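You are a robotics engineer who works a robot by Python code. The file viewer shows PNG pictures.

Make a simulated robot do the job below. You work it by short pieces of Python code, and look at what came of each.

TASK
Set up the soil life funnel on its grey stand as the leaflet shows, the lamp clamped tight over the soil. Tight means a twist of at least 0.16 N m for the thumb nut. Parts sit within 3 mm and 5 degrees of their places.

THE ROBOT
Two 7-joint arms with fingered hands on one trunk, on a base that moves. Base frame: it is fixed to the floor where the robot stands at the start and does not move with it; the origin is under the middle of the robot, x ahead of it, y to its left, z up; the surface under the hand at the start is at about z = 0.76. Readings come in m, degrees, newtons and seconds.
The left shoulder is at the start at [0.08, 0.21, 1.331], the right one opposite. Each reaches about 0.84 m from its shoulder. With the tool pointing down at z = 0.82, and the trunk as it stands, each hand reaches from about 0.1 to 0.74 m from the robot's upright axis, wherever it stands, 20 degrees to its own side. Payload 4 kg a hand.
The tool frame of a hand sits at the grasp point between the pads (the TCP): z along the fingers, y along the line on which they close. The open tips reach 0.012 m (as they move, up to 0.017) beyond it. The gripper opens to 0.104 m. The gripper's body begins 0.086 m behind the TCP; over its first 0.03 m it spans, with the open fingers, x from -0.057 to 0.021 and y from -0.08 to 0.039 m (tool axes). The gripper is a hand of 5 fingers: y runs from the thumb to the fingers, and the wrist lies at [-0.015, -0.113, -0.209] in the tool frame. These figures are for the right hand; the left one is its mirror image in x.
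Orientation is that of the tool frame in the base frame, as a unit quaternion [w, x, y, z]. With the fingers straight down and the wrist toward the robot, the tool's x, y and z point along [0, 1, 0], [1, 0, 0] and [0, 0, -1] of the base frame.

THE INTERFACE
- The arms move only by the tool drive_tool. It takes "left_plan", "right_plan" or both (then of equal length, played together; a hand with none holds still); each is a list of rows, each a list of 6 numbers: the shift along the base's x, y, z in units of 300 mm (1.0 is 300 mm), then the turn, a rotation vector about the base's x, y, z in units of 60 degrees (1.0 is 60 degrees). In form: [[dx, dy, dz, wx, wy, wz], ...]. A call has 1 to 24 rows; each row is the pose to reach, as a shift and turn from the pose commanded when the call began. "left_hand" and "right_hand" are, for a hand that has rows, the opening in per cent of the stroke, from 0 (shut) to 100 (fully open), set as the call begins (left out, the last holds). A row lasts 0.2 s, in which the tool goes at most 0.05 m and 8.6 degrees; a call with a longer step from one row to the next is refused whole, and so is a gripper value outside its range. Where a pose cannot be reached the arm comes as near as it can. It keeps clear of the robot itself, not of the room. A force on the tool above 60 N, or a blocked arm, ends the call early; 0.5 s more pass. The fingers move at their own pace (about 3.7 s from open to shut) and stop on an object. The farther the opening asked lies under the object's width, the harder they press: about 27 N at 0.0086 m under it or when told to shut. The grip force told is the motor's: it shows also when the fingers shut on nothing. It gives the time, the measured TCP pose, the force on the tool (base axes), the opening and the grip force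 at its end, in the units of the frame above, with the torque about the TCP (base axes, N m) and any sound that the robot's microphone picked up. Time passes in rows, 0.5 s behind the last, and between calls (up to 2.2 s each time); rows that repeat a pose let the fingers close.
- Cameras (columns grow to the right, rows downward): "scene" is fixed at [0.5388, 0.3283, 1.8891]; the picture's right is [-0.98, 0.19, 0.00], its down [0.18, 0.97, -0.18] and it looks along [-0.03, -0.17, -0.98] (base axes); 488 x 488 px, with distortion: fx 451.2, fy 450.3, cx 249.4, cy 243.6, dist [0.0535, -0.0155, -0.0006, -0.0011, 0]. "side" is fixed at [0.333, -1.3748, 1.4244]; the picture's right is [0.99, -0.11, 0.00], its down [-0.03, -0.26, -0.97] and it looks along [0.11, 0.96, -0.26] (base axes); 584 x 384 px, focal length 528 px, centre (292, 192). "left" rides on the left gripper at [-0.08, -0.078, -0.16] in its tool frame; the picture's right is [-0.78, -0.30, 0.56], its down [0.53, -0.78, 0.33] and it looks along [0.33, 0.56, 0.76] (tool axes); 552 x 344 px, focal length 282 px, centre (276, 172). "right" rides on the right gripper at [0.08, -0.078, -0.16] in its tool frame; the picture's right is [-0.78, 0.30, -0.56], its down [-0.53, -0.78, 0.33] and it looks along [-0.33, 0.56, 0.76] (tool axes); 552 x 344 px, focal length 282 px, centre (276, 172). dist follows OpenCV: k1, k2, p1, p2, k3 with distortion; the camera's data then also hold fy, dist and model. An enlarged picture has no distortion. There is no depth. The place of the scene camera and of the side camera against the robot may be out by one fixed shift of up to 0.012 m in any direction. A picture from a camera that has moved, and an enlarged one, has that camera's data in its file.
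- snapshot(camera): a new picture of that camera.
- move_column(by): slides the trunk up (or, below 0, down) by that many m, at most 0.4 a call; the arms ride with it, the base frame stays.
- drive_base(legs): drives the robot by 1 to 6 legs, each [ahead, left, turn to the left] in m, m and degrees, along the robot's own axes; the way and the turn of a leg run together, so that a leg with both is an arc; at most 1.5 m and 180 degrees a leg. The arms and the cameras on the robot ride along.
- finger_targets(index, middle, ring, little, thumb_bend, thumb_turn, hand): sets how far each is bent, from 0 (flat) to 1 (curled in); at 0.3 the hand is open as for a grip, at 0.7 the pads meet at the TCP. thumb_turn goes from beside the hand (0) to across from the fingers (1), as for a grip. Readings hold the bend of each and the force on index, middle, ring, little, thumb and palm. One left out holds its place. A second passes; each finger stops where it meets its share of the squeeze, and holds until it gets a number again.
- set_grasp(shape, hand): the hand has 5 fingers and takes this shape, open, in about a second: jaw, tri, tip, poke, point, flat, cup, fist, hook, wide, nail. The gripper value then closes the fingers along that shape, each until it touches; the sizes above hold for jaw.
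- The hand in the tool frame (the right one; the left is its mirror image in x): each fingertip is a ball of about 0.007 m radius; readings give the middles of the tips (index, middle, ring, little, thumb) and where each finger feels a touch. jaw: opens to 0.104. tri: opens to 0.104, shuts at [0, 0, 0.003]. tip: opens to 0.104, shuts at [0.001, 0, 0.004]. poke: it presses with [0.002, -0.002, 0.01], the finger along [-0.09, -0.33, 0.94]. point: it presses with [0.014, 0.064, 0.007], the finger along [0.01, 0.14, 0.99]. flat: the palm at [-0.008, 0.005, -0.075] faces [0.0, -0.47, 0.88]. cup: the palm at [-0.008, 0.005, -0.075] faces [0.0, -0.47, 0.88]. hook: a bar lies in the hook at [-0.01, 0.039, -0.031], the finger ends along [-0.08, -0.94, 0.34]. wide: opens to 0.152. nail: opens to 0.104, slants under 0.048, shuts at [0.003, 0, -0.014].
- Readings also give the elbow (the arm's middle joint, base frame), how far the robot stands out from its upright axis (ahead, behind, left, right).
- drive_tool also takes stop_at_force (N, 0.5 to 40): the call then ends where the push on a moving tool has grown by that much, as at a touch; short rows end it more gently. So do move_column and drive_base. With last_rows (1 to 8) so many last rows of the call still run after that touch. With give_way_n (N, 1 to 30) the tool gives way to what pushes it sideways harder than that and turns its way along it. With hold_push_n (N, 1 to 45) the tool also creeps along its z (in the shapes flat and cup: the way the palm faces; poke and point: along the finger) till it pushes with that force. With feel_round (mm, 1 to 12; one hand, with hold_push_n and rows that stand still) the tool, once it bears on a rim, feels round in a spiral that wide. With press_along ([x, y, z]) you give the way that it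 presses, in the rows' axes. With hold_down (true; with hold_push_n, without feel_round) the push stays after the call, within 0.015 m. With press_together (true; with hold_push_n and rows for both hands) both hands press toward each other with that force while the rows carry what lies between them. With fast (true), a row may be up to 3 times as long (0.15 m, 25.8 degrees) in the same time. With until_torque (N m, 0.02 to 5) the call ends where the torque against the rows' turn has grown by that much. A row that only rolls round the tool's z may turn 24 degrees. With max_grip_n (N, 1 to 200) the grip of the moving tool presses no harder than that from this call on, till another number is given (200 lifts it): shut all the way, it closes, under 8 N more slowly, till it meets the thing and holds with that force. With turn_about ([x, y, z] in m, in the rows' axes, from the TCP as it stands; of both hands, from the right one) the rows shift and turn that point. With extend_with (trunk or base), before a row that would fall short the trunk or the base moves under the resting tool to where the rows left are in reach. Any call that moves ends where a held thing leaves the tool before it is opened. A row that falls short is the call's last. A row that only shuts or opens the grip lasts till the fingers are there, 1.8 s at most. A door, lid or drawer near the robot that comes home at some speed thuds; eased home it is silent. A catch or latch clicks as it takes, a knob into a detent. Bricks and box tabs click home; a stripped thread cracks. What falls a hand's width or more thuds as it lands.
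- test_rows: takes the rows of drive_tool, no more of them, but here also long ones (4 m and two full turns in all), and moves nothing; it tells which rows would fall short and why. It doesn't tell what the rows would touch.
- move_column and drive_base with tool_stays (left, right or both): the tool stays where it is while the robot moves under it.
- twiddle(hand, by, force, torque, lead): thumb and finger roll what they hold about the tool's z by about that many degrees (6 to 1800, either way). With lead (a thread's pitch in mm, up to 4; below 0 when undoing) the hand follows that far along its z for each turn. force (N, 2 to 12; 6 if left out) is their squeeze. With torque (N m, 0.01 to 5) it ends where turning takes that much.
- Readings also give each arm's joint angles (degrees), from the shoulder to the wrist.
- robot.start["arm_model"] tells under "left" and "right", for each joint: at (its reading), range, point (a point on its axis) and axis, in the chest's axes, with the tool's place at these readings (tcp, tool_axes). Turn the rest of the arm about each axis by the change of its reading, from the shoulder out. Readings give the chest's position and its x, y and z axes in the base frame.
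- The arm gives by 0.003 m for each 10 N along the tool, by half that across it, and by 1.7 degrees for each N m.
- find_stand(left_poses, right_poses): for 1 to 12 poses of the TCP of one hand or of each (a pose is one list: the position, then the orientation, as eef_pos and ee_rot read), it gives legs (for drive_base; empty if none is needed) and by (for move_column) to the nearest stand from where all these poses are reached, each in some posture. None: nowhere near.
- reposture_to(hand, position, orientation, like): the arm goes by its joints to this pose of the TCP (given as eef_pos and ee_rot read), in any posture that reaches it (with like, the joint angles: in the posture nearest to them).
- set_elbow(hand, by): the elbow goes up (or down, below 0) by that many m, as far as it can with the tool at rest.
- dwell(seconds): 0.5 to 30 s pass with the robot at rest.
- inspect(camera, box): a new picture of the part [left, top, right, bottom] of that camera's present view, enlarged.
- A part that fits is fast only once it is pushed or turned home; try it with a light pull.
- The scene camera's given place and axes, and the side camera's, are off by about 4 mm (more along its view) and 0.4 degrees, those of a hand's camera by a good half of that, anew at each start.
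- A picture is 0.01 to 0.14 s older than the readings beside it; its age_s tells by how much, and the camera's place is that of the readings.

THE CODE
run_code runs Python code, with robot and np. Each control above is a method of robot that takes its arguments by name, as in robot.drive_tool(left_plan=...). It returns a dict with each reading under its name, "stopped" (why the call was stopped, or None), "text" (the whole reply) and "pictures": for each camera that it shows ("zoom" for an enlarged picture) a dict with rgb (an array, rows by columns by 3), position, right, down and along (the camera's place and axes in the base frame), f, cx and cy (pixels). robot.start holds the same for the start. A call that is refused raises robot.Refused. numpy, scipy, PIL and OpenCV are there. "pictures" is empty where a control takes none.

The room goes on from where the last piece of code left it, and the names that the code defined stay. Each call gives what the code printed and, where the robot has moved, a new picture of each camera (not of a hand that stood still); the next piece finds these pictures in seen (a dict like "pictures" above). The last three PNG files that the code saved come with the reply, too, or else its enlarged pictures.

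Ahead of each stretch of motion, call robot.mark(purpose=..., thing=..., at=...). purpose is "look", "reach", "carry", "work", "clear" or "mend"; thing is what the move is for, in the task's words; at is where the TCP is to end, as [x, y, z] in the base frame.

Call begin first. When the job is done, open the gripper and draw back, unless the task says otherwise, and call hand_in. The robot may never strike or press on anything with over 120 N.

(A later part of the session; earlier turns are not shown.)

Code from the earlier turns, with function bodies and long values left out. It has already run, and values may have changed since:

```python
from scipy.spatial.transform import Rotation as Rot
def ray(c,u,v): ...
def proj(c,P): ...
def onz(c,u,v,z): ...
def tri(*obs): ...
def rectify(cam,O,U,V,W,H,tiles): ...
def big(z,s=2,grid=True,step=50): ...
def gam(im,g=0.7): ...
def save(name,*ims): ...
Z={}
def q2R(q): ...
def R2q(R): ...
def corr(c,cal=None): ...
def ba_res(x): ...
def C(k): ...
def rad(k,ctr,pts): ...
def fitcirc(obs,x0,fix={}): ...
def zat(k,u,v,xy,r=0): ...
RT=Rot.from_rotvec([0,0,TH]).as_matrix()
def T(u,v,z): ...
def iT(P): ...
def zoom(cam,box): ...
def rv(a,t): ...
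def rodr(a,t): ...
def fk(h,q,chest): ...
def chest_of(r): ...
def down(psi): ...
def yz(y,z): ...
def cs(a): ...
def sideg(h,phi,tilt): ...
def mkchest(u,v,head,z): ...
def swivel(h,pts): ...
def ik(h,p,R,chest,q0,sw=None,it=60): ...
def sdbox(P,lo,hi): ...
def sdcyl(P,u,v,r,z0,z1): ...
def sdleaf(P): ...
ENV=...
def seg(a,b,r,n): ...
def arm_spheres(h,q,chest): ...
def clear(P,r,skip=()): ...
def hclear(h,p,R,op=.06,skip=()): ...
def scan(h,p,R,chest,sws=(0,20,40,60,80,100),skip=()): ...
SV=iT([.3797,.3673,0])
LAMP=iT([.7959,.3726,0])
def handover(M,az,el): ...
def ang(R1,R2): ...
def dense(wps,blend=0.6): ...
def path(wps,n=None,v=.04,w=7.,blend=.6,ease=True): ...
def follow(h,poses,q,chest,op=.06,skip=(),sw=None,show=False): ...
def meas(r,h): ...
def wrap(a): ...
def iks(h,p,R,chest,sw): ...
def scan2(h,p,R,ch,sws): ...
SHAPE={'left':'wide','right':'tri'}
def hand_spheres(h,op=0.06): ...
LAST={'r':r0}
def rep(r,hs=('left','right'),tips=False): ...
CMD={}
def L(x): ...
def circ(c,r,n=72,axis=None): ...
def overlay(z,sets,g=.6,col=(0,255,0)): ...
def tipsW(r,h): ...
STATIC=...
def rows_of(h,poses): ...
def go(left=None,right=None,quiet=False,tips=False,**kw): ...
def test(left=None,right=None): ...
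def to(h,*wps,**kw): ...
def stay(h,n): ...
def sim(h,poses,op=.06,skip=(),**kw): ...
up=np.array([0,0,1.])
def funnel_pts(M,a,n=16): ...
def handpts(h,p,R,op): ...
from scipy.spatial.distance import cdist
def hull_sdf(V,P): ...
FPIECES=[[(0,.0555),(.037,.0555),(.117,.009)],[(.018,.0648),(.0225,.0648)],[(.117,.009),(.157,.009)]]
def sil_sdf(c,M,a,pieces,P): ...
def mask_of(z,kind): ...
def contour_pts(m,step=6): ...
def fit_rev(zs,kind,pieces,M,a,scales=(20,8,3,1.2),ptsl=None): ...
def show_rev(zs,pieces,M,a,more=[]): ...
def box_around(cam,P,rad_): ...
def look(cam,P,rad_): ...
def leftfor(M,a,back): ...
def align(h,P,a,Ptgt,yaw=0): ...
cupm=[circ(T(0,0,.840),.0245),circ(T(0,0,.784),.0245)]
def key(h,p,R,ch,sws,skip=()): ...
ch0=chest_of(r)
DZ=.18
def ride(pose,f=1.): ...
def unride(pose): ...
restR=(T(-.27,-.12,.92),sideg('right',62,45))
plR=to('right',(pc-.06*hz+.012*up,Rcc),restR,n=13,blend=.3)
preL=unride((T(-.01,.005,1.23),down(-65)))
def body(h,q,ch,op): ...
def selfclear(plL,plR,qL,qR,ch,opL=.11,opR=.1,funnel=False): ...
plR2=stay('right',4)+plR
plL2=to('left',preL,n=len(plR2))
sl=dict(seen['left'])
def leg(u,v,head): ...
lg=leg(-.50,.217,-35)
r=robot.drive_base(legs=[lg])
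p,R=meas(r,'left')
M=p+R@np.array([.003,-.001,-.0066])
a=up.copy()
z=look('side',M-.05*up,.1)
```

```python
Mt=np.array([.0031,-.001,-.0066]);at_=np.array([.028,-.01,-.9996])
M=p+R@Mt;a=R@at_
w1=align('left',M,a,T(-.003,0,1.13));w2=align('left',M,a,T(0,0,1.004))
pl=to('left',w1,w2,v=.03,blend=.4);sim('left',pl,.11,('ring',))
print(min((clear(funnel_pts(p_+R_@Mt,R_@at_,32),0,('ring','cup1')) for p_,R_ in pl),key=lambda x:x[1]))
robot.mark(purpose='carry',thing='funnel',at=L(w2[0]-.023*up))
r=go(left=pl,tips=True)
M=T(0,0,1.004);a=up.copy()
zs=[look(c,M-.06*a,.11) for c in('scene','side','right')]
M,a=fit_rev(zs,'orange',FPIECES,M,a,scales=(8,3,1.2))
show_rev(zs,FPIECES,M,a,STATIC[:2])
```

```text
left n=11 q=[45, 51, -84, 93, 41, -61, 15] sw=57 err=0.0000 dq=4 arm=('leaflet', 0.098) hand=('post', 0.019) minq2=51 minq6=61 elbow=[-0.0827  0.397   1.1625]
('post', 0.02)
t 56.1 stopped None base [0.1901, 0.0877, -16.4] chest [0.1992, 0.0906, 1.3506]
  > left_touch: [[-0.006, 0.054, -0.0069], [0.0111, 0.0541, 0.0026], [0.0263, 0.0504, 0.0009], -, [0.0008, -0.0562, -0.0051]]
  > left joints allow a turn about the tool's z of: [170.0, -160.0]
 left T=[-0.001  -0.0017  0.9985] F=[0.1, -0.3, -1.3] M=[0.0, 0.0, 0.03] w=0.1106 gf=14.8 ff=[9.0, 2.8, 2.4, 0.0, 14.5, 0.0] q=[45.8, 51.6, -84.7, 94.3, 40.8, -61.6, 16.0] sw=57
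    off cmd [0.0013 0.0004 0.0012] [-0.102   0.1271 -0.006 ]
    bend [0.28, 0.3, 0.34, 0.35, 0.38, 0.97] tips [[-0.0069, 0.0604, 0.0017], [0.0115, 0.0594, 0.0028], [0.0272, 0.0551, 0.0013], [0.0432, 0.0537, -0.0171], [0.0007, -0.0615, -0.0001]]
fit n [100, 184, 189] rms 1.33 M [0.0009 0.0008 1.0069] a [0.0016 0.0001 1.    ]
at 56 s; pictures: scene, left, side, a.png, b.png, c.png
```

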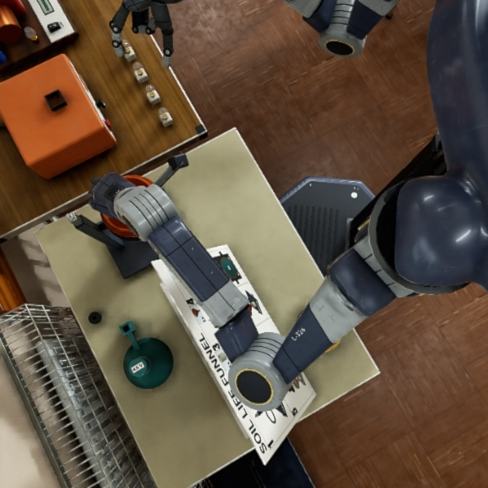

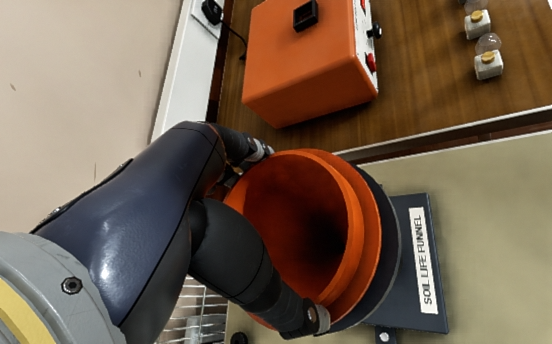

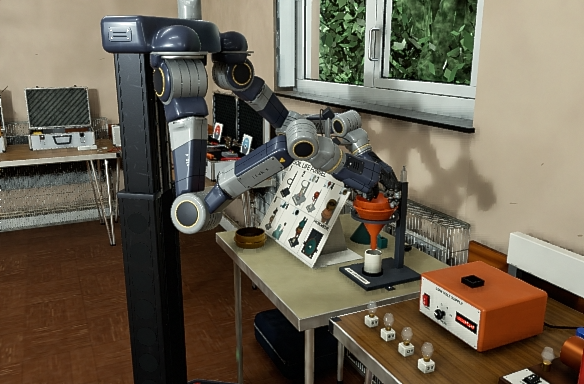

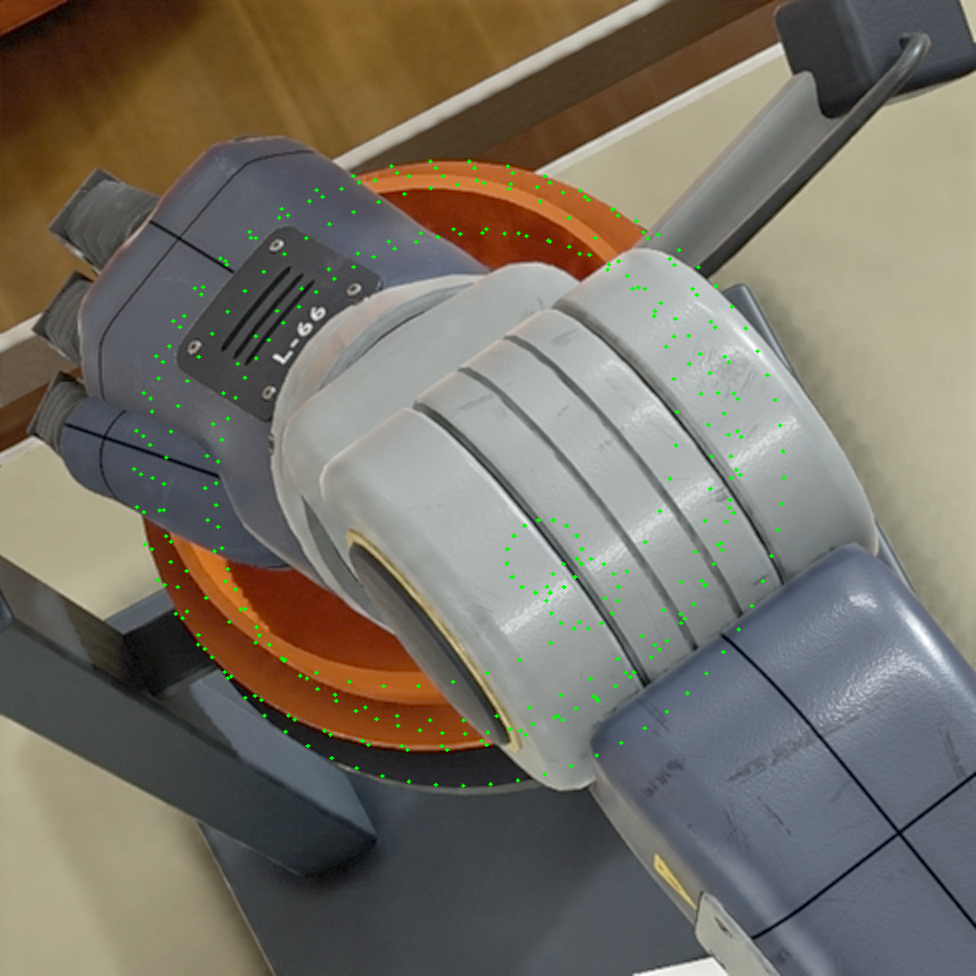

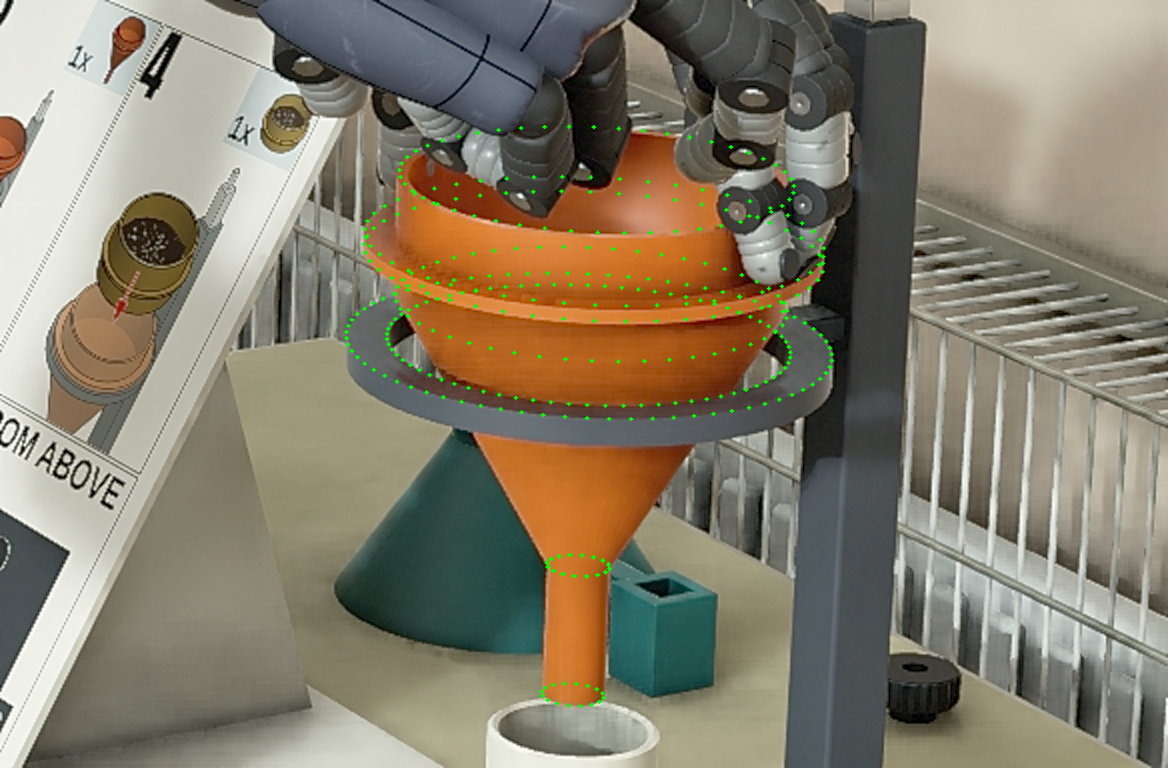

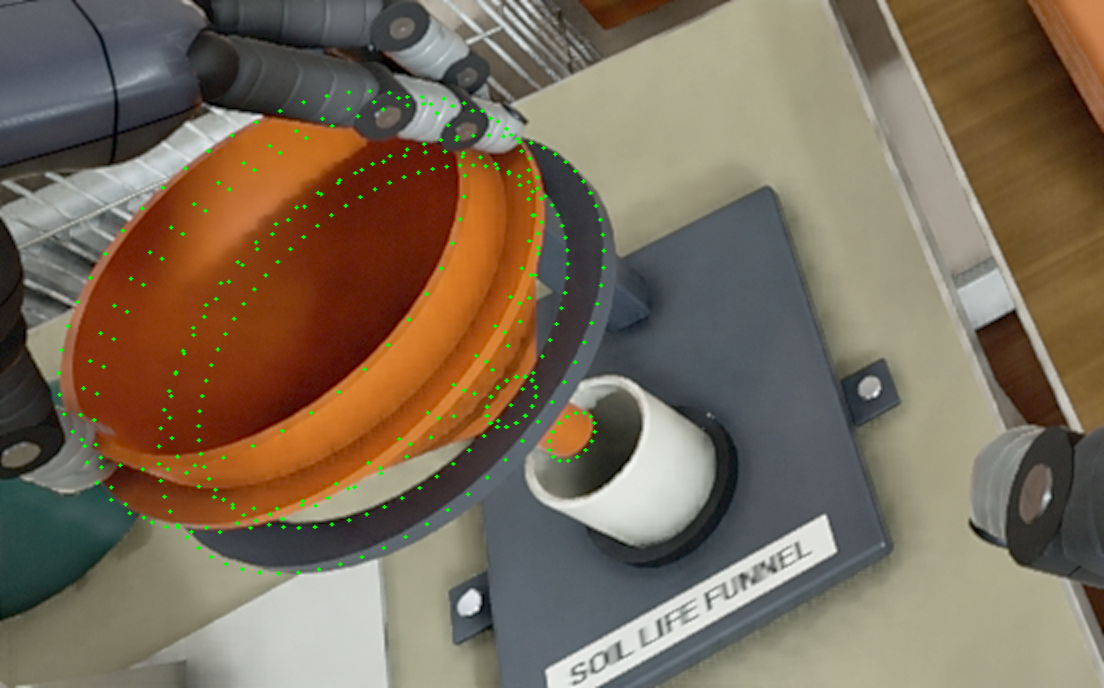

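```python
w1=align('left',M,a,T(0,0,.999));w2=(w1[0]-.021*up,w1[1])
pl=to('left',w1,n=2,ease=False)+path([w1,w2],n=8,ease=False)
r=go(left=pl,stop_at_force=3,tips=True)
M=T(0,0,.981);a=up.copy()
zs=[look(c,M-.06*a,.11) for c in('scene','side','right')]
M,a=fit_rev(zs,'orange',FPIECES,M,a,scales=(8,3,1.2))
show_rev(zs[1:],FPIECES,M,a)
```

```text
t 58.7 stopped stopped in row 10 (left hand): the force on the tool changed by as much as was asked; the commanded pose now lies on the row's line, as far along as the tool got base [0.1901, 0.0877, -16.4] chest [0.1991, 0.0906, 1.3505]
  > left_touch: [[-0.0061, 0.0543, -0.0068], [0.0107, 0.0546, 0.005], [0.0257, 0.0497, 0.0007], -, [-0.0005, -0.0558, -0.0057]]
  > left joints allow a turn about the tool's z of: [160.0, -170.0]
  > stopped in row 10 (left hand): the force on the tool changed by as much as was asked; the commanded pose now lies on the row's line, as far along as the tool got
 left T=[-0.0022 -0.0014  0.974 ] F=[1.5, 0.3, 0.6] M=[-0.08, -0.07, 0.0] w=0.1101 gf=14.6 ff=[9.6, 3.4, 1.6, 0.1, 14.2, 0.0] q=[45.9, 48.7, -86.4, 91.7, 38.0, -58.5, 15.0] sw=56
    off cmd [0. 0. 0.] [0. 0. 0.]
    bend [0.28, 0.3, 0.34, 0.35, 0.38, 0.97] tips [[-0.0069, 0.0604, 0.0017], [0.0108, 0.0589, 0.0037], [0.0284, 0.0536, 0.0014], [0.0432, 0.0537, -0.0171], [0.0007, -0.0615, -0.0001]]
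fit n [145, 197, 160] rms 1.28 M [-0.0002 -0.0003  0.9809] a [0.0106 0.0069 0.9999]
at 59 s; pictures: scene, left, side, a.png, b.png
```

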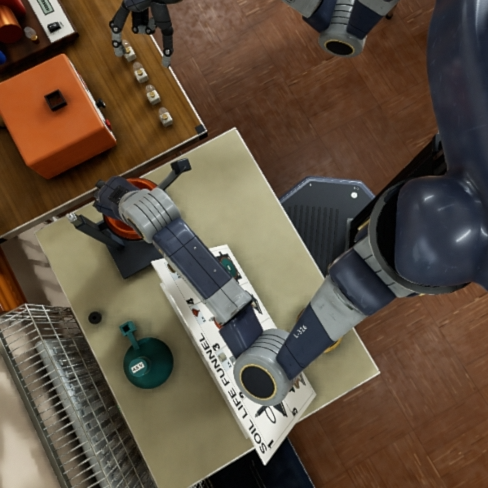

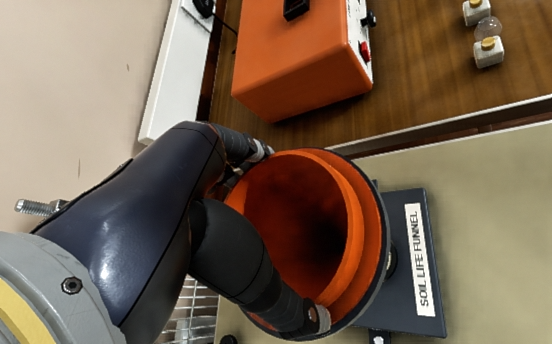

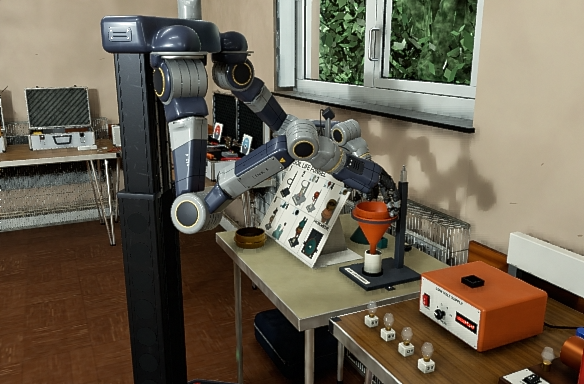

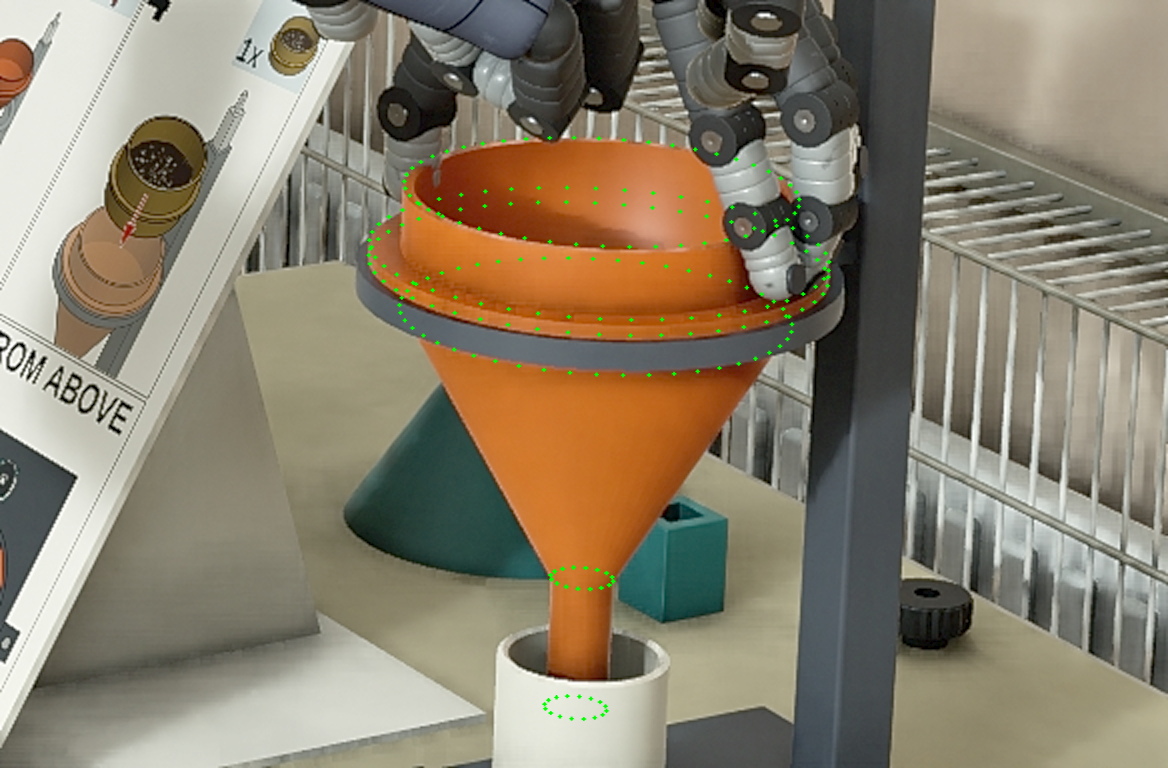

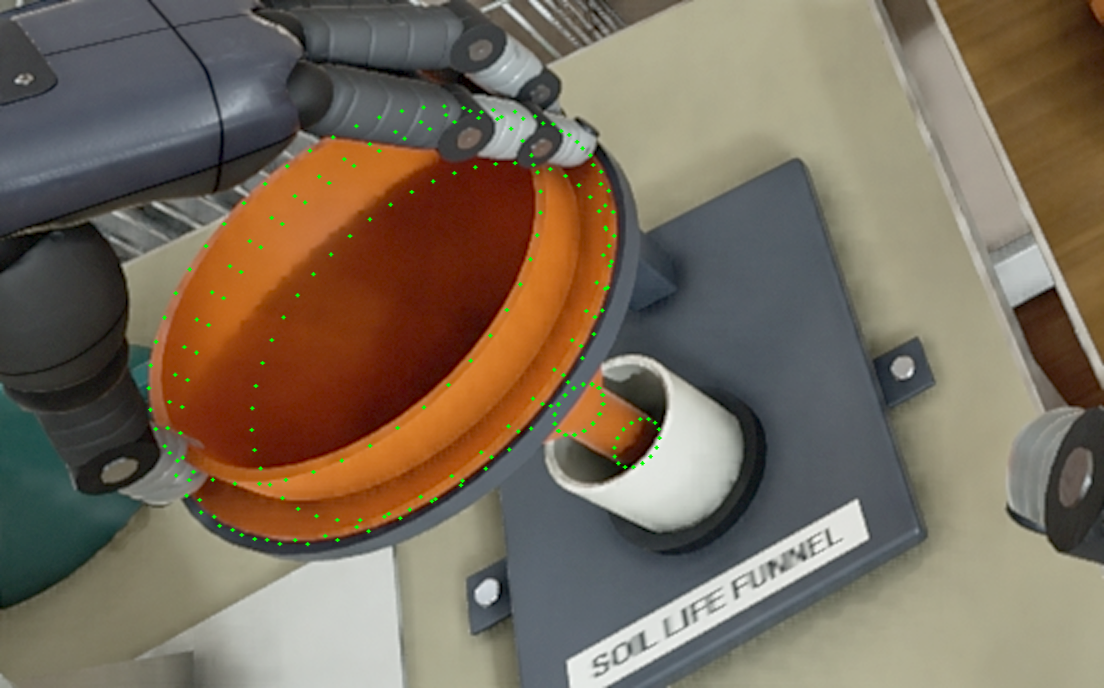

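```python
r=LAST['r'];chA=chest_of(r);qL0=np.array(r['left_joint angles']);qR0=np.array(r['right_joint angles'])
ENV['funnel1']=lambda P:sdcyl(P,0,0,.056,.94,.981)
pl_,Rl_=CMD['left']
hovL=(T(.15,.2875,1.12),down(-95))
plL=to('left',(pl_+.16*up,Rl_),hovL,n=20,blend=.5);qL=sim('left',plL,.125,('ring','funnel1'))
SHAPE['left']='tri'
gl=T(LAMP[0],LAMP[1],.852)
q=follow('left',path([hovL,(gl+.1*up,hovL[1]),(gl,hovL[1])]),qL,chA,.07,('lamp0',))
SHAPE['left']='wide';SHAPE['right']='wide'
for psi,mid in((65,T(-.19,.03,1.1)),(80,T(-.2,.05,1.12))):
    hovR=(T(SV[0],SV[1],.87),down(psi))
    plR=to('right',(mid,down(psi)),hovR,n=24,blend=1.5);q=sim('right',plR,.15)
    print(selfclear([hovL]*24,plR,qL,qR0,chA,.1,.15))
    gs=T(SV[0],SV[1],.796)
    q=follow('right',path([hovR,(gs,hovR[1])]),q,chA,.135,('sieve0',))
    q=follow('right',path([(gs,hovR[1]),(T(SV[0],SV[1]-.02,.87),hovR[1]),(T(-.17,.06,1.05),down(65)),(T(0,0,1.05),down(65)),(T(0,0,1.0),down(65))]),q,chA,.105,('sieve0','funnel1'))
hovR=(T(SV[0],SV[1],.90),down(65))
qt=[q for q in iks('right',*hovR,chA,40) if q[5]<0][0];print(qt)
A,ra=body('left',qL,chA,.1)
for f in np.linspace(0,1,11):
    q=qR0+(qt-qR0)*f;B,rb=body('right',q,chA,.15);print(iT(fk('right',q,chA)[0]),clear(B,rb),round(float((cdist(A,B)-ra[:,None]-rb).min()),3))
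```

```text
left n=20 q=[70, 70, -61, 63, 94, -94, -70] sw=56 err=0.0000 dq=8 arm=('leaflet', 0.099) hand=('post', 0.02) minq2=50 minq6=59 elbow=[-0.0905  0.5098  1.2414]
  left n=9 q=[54, 54, -64, 23, 91, -73, -106] sw=57 err=0.0001 dq=8 arm=('leaflet', 0.051) hand=('leaflet', 0.039) minq2=54 minq6=73 elbow=[-0.091   0.4317  1.1684]
  right n=24 q=[-51, 39, -66, 59, 33, -43, 4] sw=43 err=0.0001 dq=11 arm=('leaflet', 0.2) hand=('sieve0', 0.057) minq2=20 minq6=43 elbow=[-0.3682  0.0241  1.1136]
[0.33, 0.33, 0.33, 0.33, 0.33, 0.33, 0.33, 0.33, 0.33, 0.322, 0.311, 0.299, 0.281, 0.263, 0.243, 0.215, 0.193, 0.179, 0.166, 0.158, 0.156, 0.16, 0.166, 0.168]
  right n=4 q=[-58, 39, -65, 42, 39, -29, -1] sw=47 err=0.0000 dq=6 arm=('leaflet', 0.163) hand=('table', 0.023) minq2=39 minq6=29 elbow=[-0.3768  0.046   1.1112]
  right n=19 q=[-7, 61, -52, 42, 77, -73, -66] sw=45 err=0.0001 dq=13 arm=('post', 0.152) hand=('post', 0.015) minq2=31 minq6=32 elbow=[-0.3327 -0.1428  1.1931]
  right n=24 q=[-50, 43, -65, 54, 53, -43, -23] sw=46 err=0.0001 dq=10 arm=('leaflet', 0.172) hand=('sieve0', 0.057) minq2=20 minq6=43 elbow=[-0.356   0.0272  1.124 ]
[0.33, 0.33, 0.33, 0.33, 0.33, 0.33, 0.33, 0.33, 0.33, 0.32, 0.309, 0.294, 0.282, 0.271, 0.245, 0.229, 0.208, 0.186, 0.166, 0.155, 0.15, 0.151, 0.156, 0.159]
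  right n=4 q=[-59, 41, -62, 36, 64, -32, -37] sw=48 err=0.0000 dq=7 arm=('leaflet', 0.137) hand=('table', 0.023) minq2=41 minq6=32 elbow=[-0.369   0.0546  1.1192]
  right n=19 q=[-7, 61, -52, 42, 76, -73, -66] sw=45 err=0.0001 dq=13 arm=('leaflet', 0.143) hand=('post', 0.015) minq2=34 minq6=34 elbow=[-0.3327 -0.1426  1.1929]
[-50.0783  39.2475 -61.9318  64.3625  31.6757 -49.3101   3.9206]
[-0.1643 -0.207   1.1008] ('psu', 0.206) 0.33
[-0.1251 -0.1491  1.0816] ('funnel1', 0.165) 0.33
[-0.0961 -0.0846  1.0614] ('funnel1', 0.09) 0.33
[-0.0783 -0.0158  1.0405] ('funnel1', 0.036) 0.282
[-0.0721  0.055   1.0192] ('funnel1', 0.017) 0.216
[-0.0772  0.1254  0.9977] ('leaflet', -0.017) 0.168
[-0.0928  0.1932  0.9763] ('leaflet', -0.018) 0.168
[-0.1177  0.257   0.9555] ('leaflet', -0.017) 0.16
[-0.1504  0.3154  0.9355] ('leaflet', 0.003) 0.148
[-0.1894  0.368   0.9169] ('leaflet', 0.035) 0.145
[-0.2332  0.4145  0.9   ] ('leaflet', 0.075) 0.141
at 59 s; pictures: none, as the robot has not moved
```

```python
hovR=(T(SV[0],SV[1],.87),down(65))
plL=stay('left',3)+to('left',(pl_+.16*up,Rl_),hovL,n=15,blend=.5);plL+= [hovL]*6
plR=to('right',(T(-.2,.03,1.09),down(65)),hovR,n=24,blend=1.5)
sim('left',plL,.125,('ring','funnel1'));sim('right',plR,.15)
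sc_=selfclear(plL,plR,qL0,qR0,chA,.125,.15);print(sc_)
print(max(np.linalg.norm(a_[0]-b_[0]) for a_,b_ in zip(plL,plL[1:])),max(np.linalg.norm(a_[0]-b_[0]) for a_,b_ in zip(plR,plR[1:])))
if min(sc_)>.06 and test(plL,plR):
    robot.mark(purpose='reach',thing='sieve with soil',at=L(gs))
    robot.set_grasp(shape='wide',hand='right')
    r=go(left=plL,right=plR,left_hand=83,right_hand=88,tips=True)
```

```text
left n=24 q=[70, 71, -61, 63, 95, -93, -70] sw=56 err=0.0000 dq=10 arm=('leaflet', 0.099) hand=('post', 0.02) minq2=49 minq6=58 elbow=[-0.0906  0.5105  1.2424]
  right n=24 q=[-51, 39, -65, 59, 33, -43, 4] sw=43 err=0.0001 dq=11 arm=('leaflet', 0.2) hand=('sieve0', 0.057) minq2=20 minq6=43 elbow=[-0.3692  0.0244  1.1129]
[0.178, 0.177, 0.176, 0.152, 0.125, 0.103, 0.095, 0.104, 0.12, 0.132, 0.146, 0.162, 0.18, 0.2, 0.222, 0.22, 0.198, 0.184, 0.168, 0.16, 0.158, 0.162, 0.166, 0.168]
0.03617876016225209 0.047977988440133484
['every row is in reach']
t 65.7 stopped None base [0.1901, 0.0877, -16.4] chest [0.2001, 0.0938, 1.3513]
  > left joints allow a turn about the tool's z of: [100.0, -240.0]
  > right joints allow a turn about the tool's z of: [100.0, -70.0]
 left T=[0.1494 0.2893 1.1193] F=[-0.1, -0.6, -0.2] M=[0.01, -0.01, 0.01] w=0.1262 gf=0.2 ff=[0.0, 0.0, 0.0, 0.0, 0.0, 0.0] q=[70.2, 69.4, -59.9, 65.3, 93.3, -94.4, -68.3] sw=54
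    off cmd [-0.0006  0.0018 -0.0007] [-0.0422  0.3599  0.1673]
    bend [0.24, 0.24, 0.23, 0.18, 0.0, 1.0] tips [[-0.0069, 0.0687, -0.0046], [0.0109, 0.0703, -0.0022], [0.0284, 0.0708, -0.0059], [0.0431, 0.0661, -0.0258], [0.0003, -0.07, -0.0051]]
 right T=[-0.2363  0.4165  0.8693] F=[0.2, -0.3, -0.8] M=[-0.02, -0.01, -0.03] w=0.1332 gf=0.3 ff=[0.0, 0.1, 0.1, 0.1, 0.1, 0.0] q=[-51.0, 38.0, -63.5, 60.5, 31.4, -44.4, 4.1] sw=41
    off cmd [-0.003   0.002  -0.0007] [-0.0639  0.1488  0.1975]
    bend [0.21, 0.22, 0.2, 0.11, 0.0, 1.0] tips [[0.0063, 0.0732, -0.0073], [-0.0109, 0.0746, -0.0056], [-0.0272, 0.0745, -0.0097], [-0.0428, 0.0696, -0.0294], [0.0003, -0.0747, -0.0074]]
at 66 s; pictures: scene, right, left, side
```

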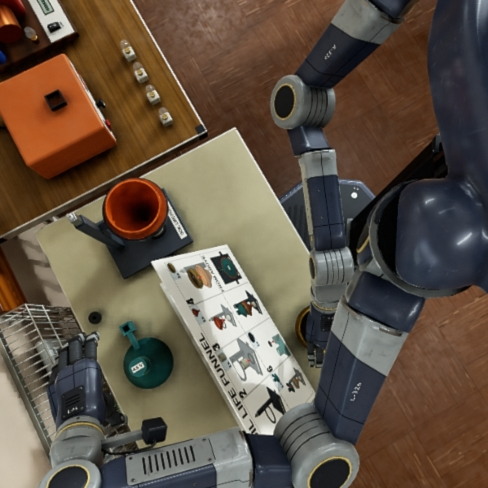

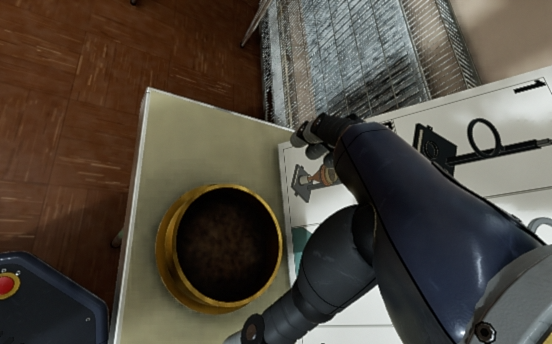

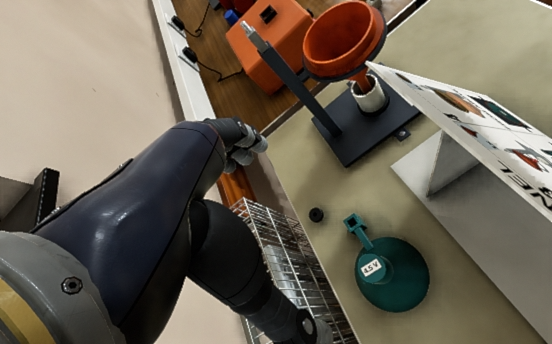

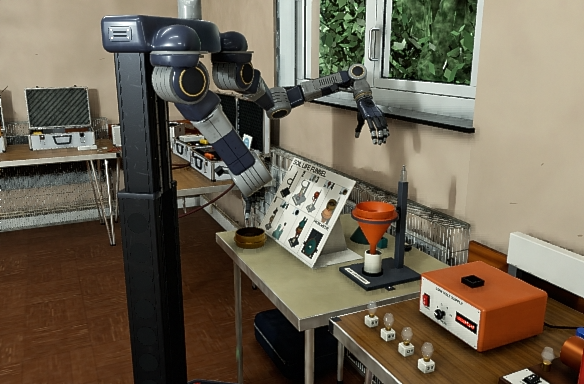

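```python
SPIECES=[[(0,.0514),(.044,.0514)],[(.0225,.0576),(.0255,.0576)]]
Z['r11']=look('right',T(SV[0],SV[1],.79),.075)
Z['sc11']=look('scene',T(0,0,.97),.08);Z['sd11']=look('side',T(0,0,.96),.06)
sm=[circ(T(SV[0],SV[1],.8045),.0514),circ(T(SV[0],SV[1],.782),.0576)]
fm=[circ(T(0,0,.981),.0555),circ(T(0,0,.981),.0525)]
save('a.png',overlay(Z['r11'],sm));save('b.png',overlay(Z['sc11'],fm));save('c.png',overlay(Z['sd11'],fm))
```

```text
at 66 s; pictures: a.png, b.png, c.png
```

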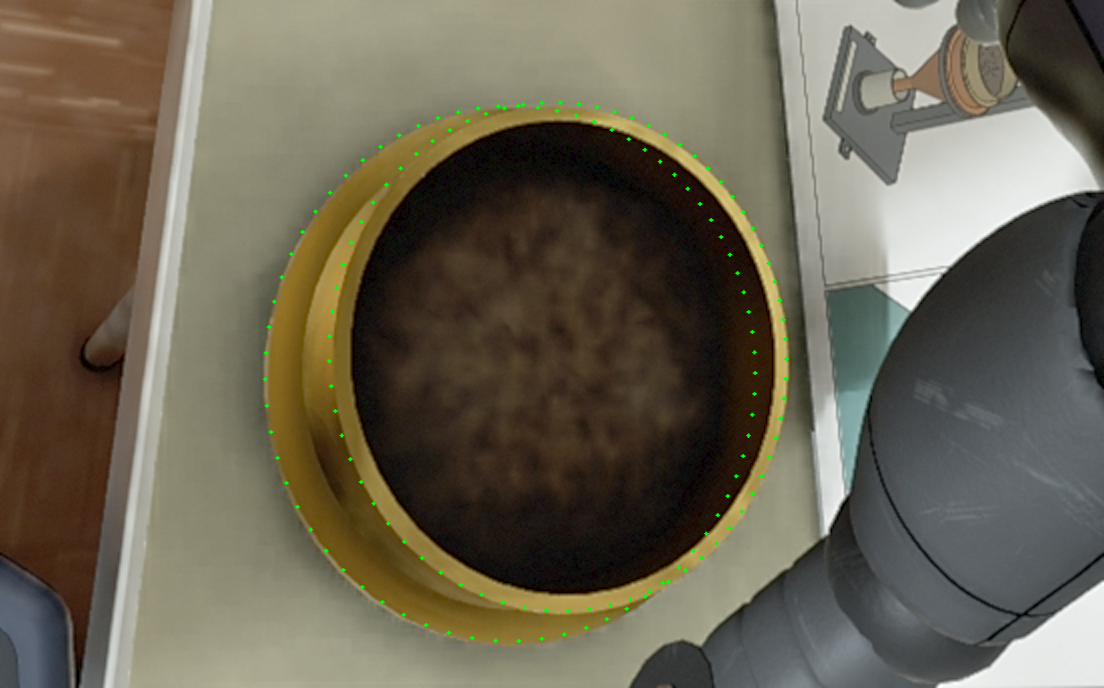

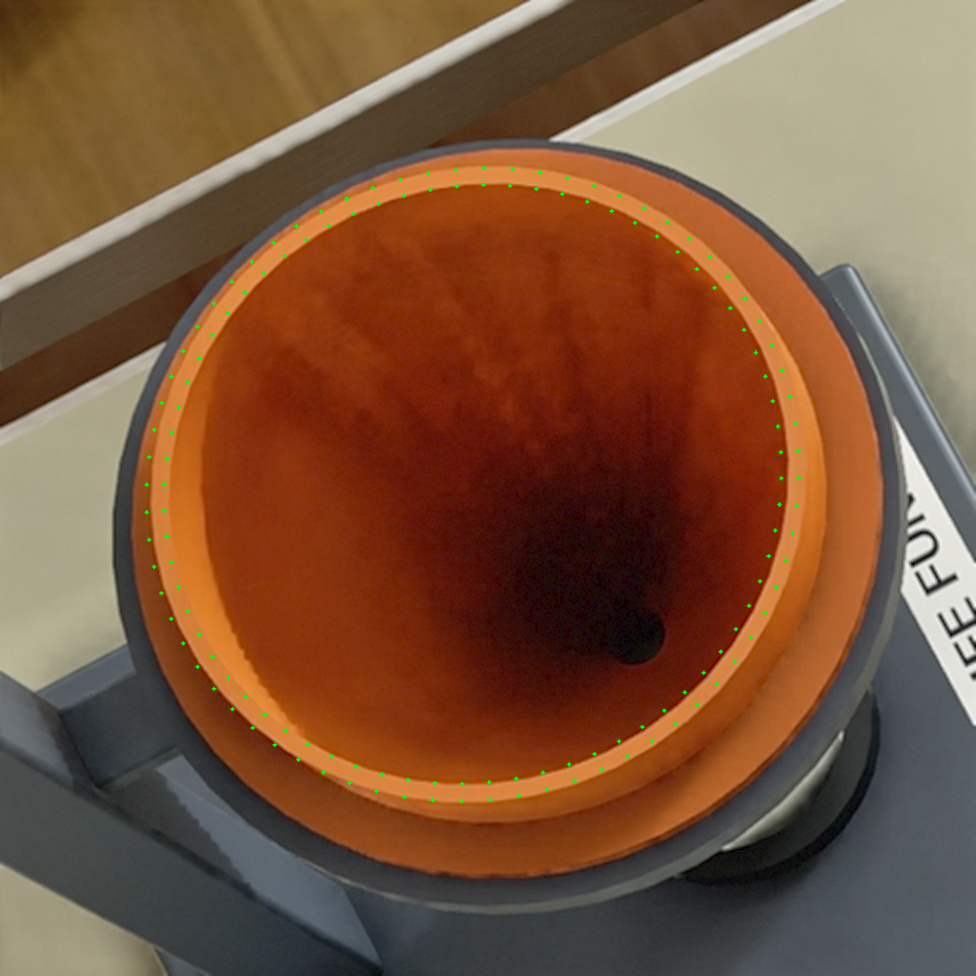

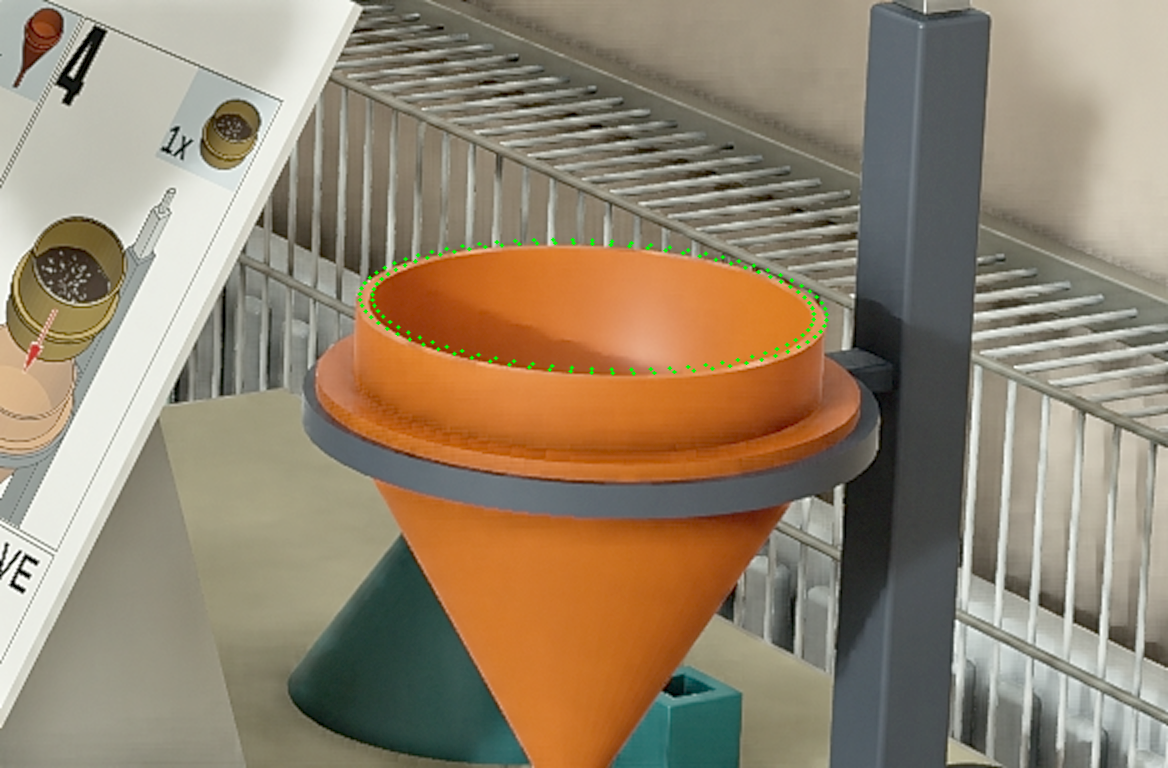

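```python
FC=T(-.0005,0,.980)
MOUNT={'right':np.array([.08,-.078,-.16]),'left':np.array([-.08,-.078,-.16])}
def sync(h):
    p,R=meas(LAST['r'],h);c=robot.snapshot(camera=h)['pictures'][h]
    p2=np.array(c['position'])-R@MOUNT[h];print('sync',h,(p-CMD[h][0])@RT,(p2-CMD[h][0])@RT)
    CMD[h]=((p+p2)/2,CMD[h][1])
sync('right');sync('left')
Rs=down(65);gs=T(SV[0]+.0003,SV[1]-.0003,.7955)+.004*Rs[:,0]
r=go(right=to('right',(gs,Rs),n=7),right_hand=82,tips=True)
z=look('right',T(SV[0],SV[1],.79),.075);z2=look('side',T(SV[0],SV[1],.8),.06)
save('a.png',overlay(z,sm+[tipsW(r,'right')]));save('b.png',overlay(z2,sm+[tipsW(r,'right')]))
t=iT(tipsW(r,'right'))-SV;print(t[:,2],np.hypot(t[:,0],t[:,1]))
```

```text
sync right [-0.003   0.002  -0.0007] [-0.0032  0.0011 -0.0002]
sync left [-0.0006  0.0018 -0.0007] [-0.0025  0.0025 -0.0005]
t 67.4 stopped None base [0.1901, 0.0877, -16.4] chest [0.2001, 0.094, 1.3508]
  > right joints allow a turn about the tool's z of: [80.0, -10.0]
 right T=[-0.2345  0.4171  0.7961] F=[-0.8, -0.1, 1.1] M=[0.0, -0.02, 0.0] w=0.1236 gf=0.1 ff=[0.0, 0.0, 0.0, 0.2, 0.0, 0.0] q=[-57.5, 37.7, -64.3, 43.8, 36.8, -30.2, 0.0] sw=46
    off cmd [0.0021 0.0012 0.0006] [-0.1065  0.0425  0.0767]
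    bend [0.24, 0.25, 0.23, 0.16, 0.0, 1.0] tips [[0.0062, 0.069, -0.0036], [-0.0104, 0.0681, -0.0026], [-0.0274, 0.07, -0.0056], [-0.0429, 0.0676, -0.0258], [0.0002, -0.07, -0.004]]
[0.7996 0.7986 0.8016 0.8218 0.8002] [0.0714 0.0704 0.0762 0.0805 0.0682]
at 67 s; pictures: scene, right, side, a.png, b.png
```

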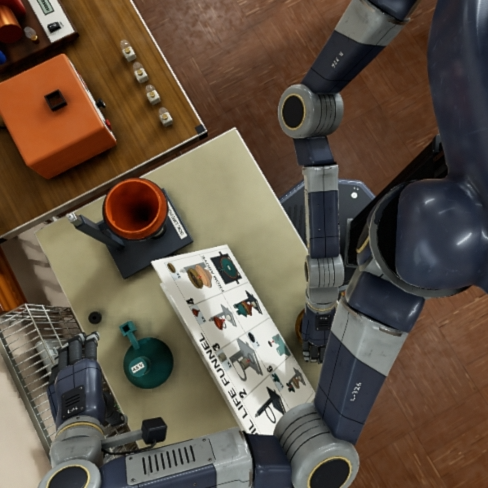

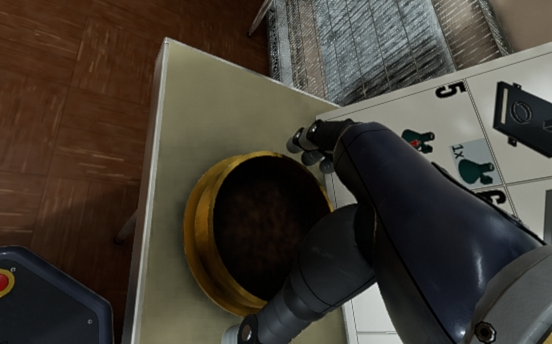

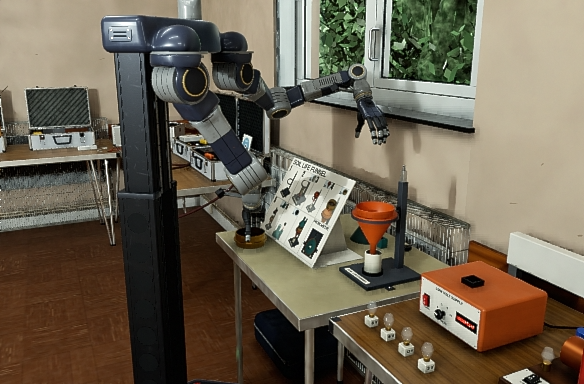

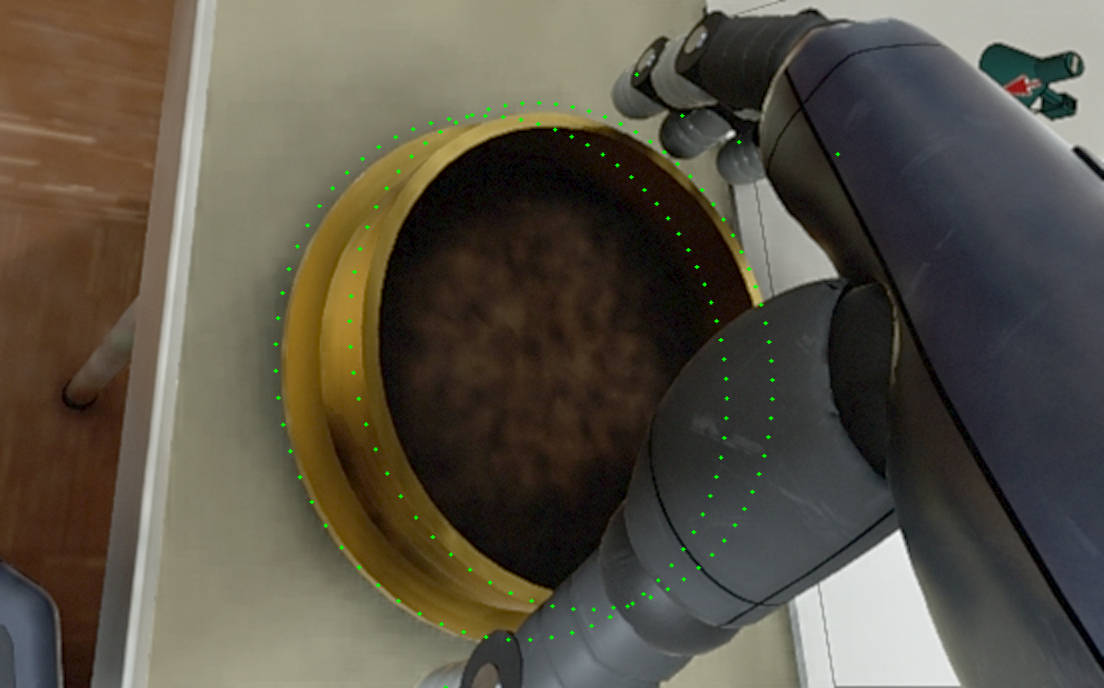

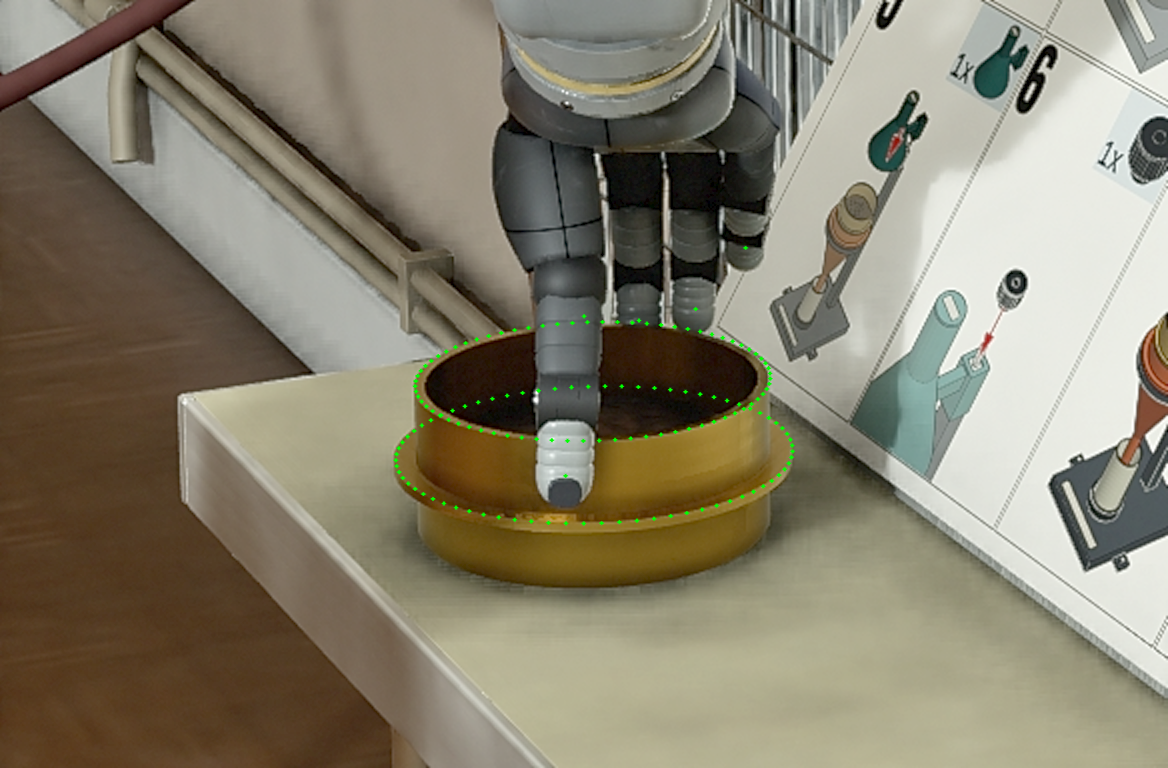

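```python
gs2=gs-.0015*Rs[:,1]-.001*up
r=go(right=[(gs2,Rs)]*6,right_hand=55,max_grip_n=16,tips=True)
z=look('right',T(SV[0],SV[1],.79),.075);z2=look('side',T(SV[0],SV[1],.8),.06)
save('a.png',overlay(z,sm+[tipsW(r,'right')]));save('b.png',overlay(z2,sm+[tipsW(r,'right')]))
t=iT(tipsW(r,'right'))-SV;print(t[:,2],np.hypot(t[:,0],t[:,1]))
```

```text
t 69.1 stopped None base [0.1901, 0.0877, -16.4] chest [0.1998, 0.0933, 1.3508]
  > left_mean force: [0.13, 0.1, -0.16]
  > right_mean force: [0.12, -0.81, 3.01]
  > right_touch: [[0.0066, 0.0506, -0.0078], [-0.0099, 0.0514, 0.0041], [-0.0246, 0.0458, -0.0004], -, [0.001, -0.0495, -0.0082]]
  > right joints allow a turn about the tool's z of: [80.0, -10.0]
 right T=[-0.236   0.414   0.7965] F=[-0.4, -1.4, 4.5] M=[0.06, 0.04, 0.1] w=0.1034 gf=13.9 ff=[9.3, 3.3, 1.0, 0.1, 13.9, 0.0] q=[-56.9, 37.4, -64.4, 44.6, 36.5, -30.7, -0.2] sw=45
    off cmd [ 0.0011 -0.0006  0.002 ] [-0.1703  0.1913  0.3119]
    bend [0.31, 0.32, 0.37, 0.38, 0.33, 0.98] tips [[0.0064, 0.0585, 0.0024], [-0.0116, 0.0562, 0.0037], [-0.0266, 0.0513, -0.0002], [-0.0418, 0.0517, -0.0158], [0.0003, -0.0576, 0.0011]]
[0.7939 0.7925 0.7964 0.812  0.7956] [0.0575 0.0553 0.0553 0.0638 0.0593]
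at 69 s; pictures: scene, right, side, a.png, b.png
```

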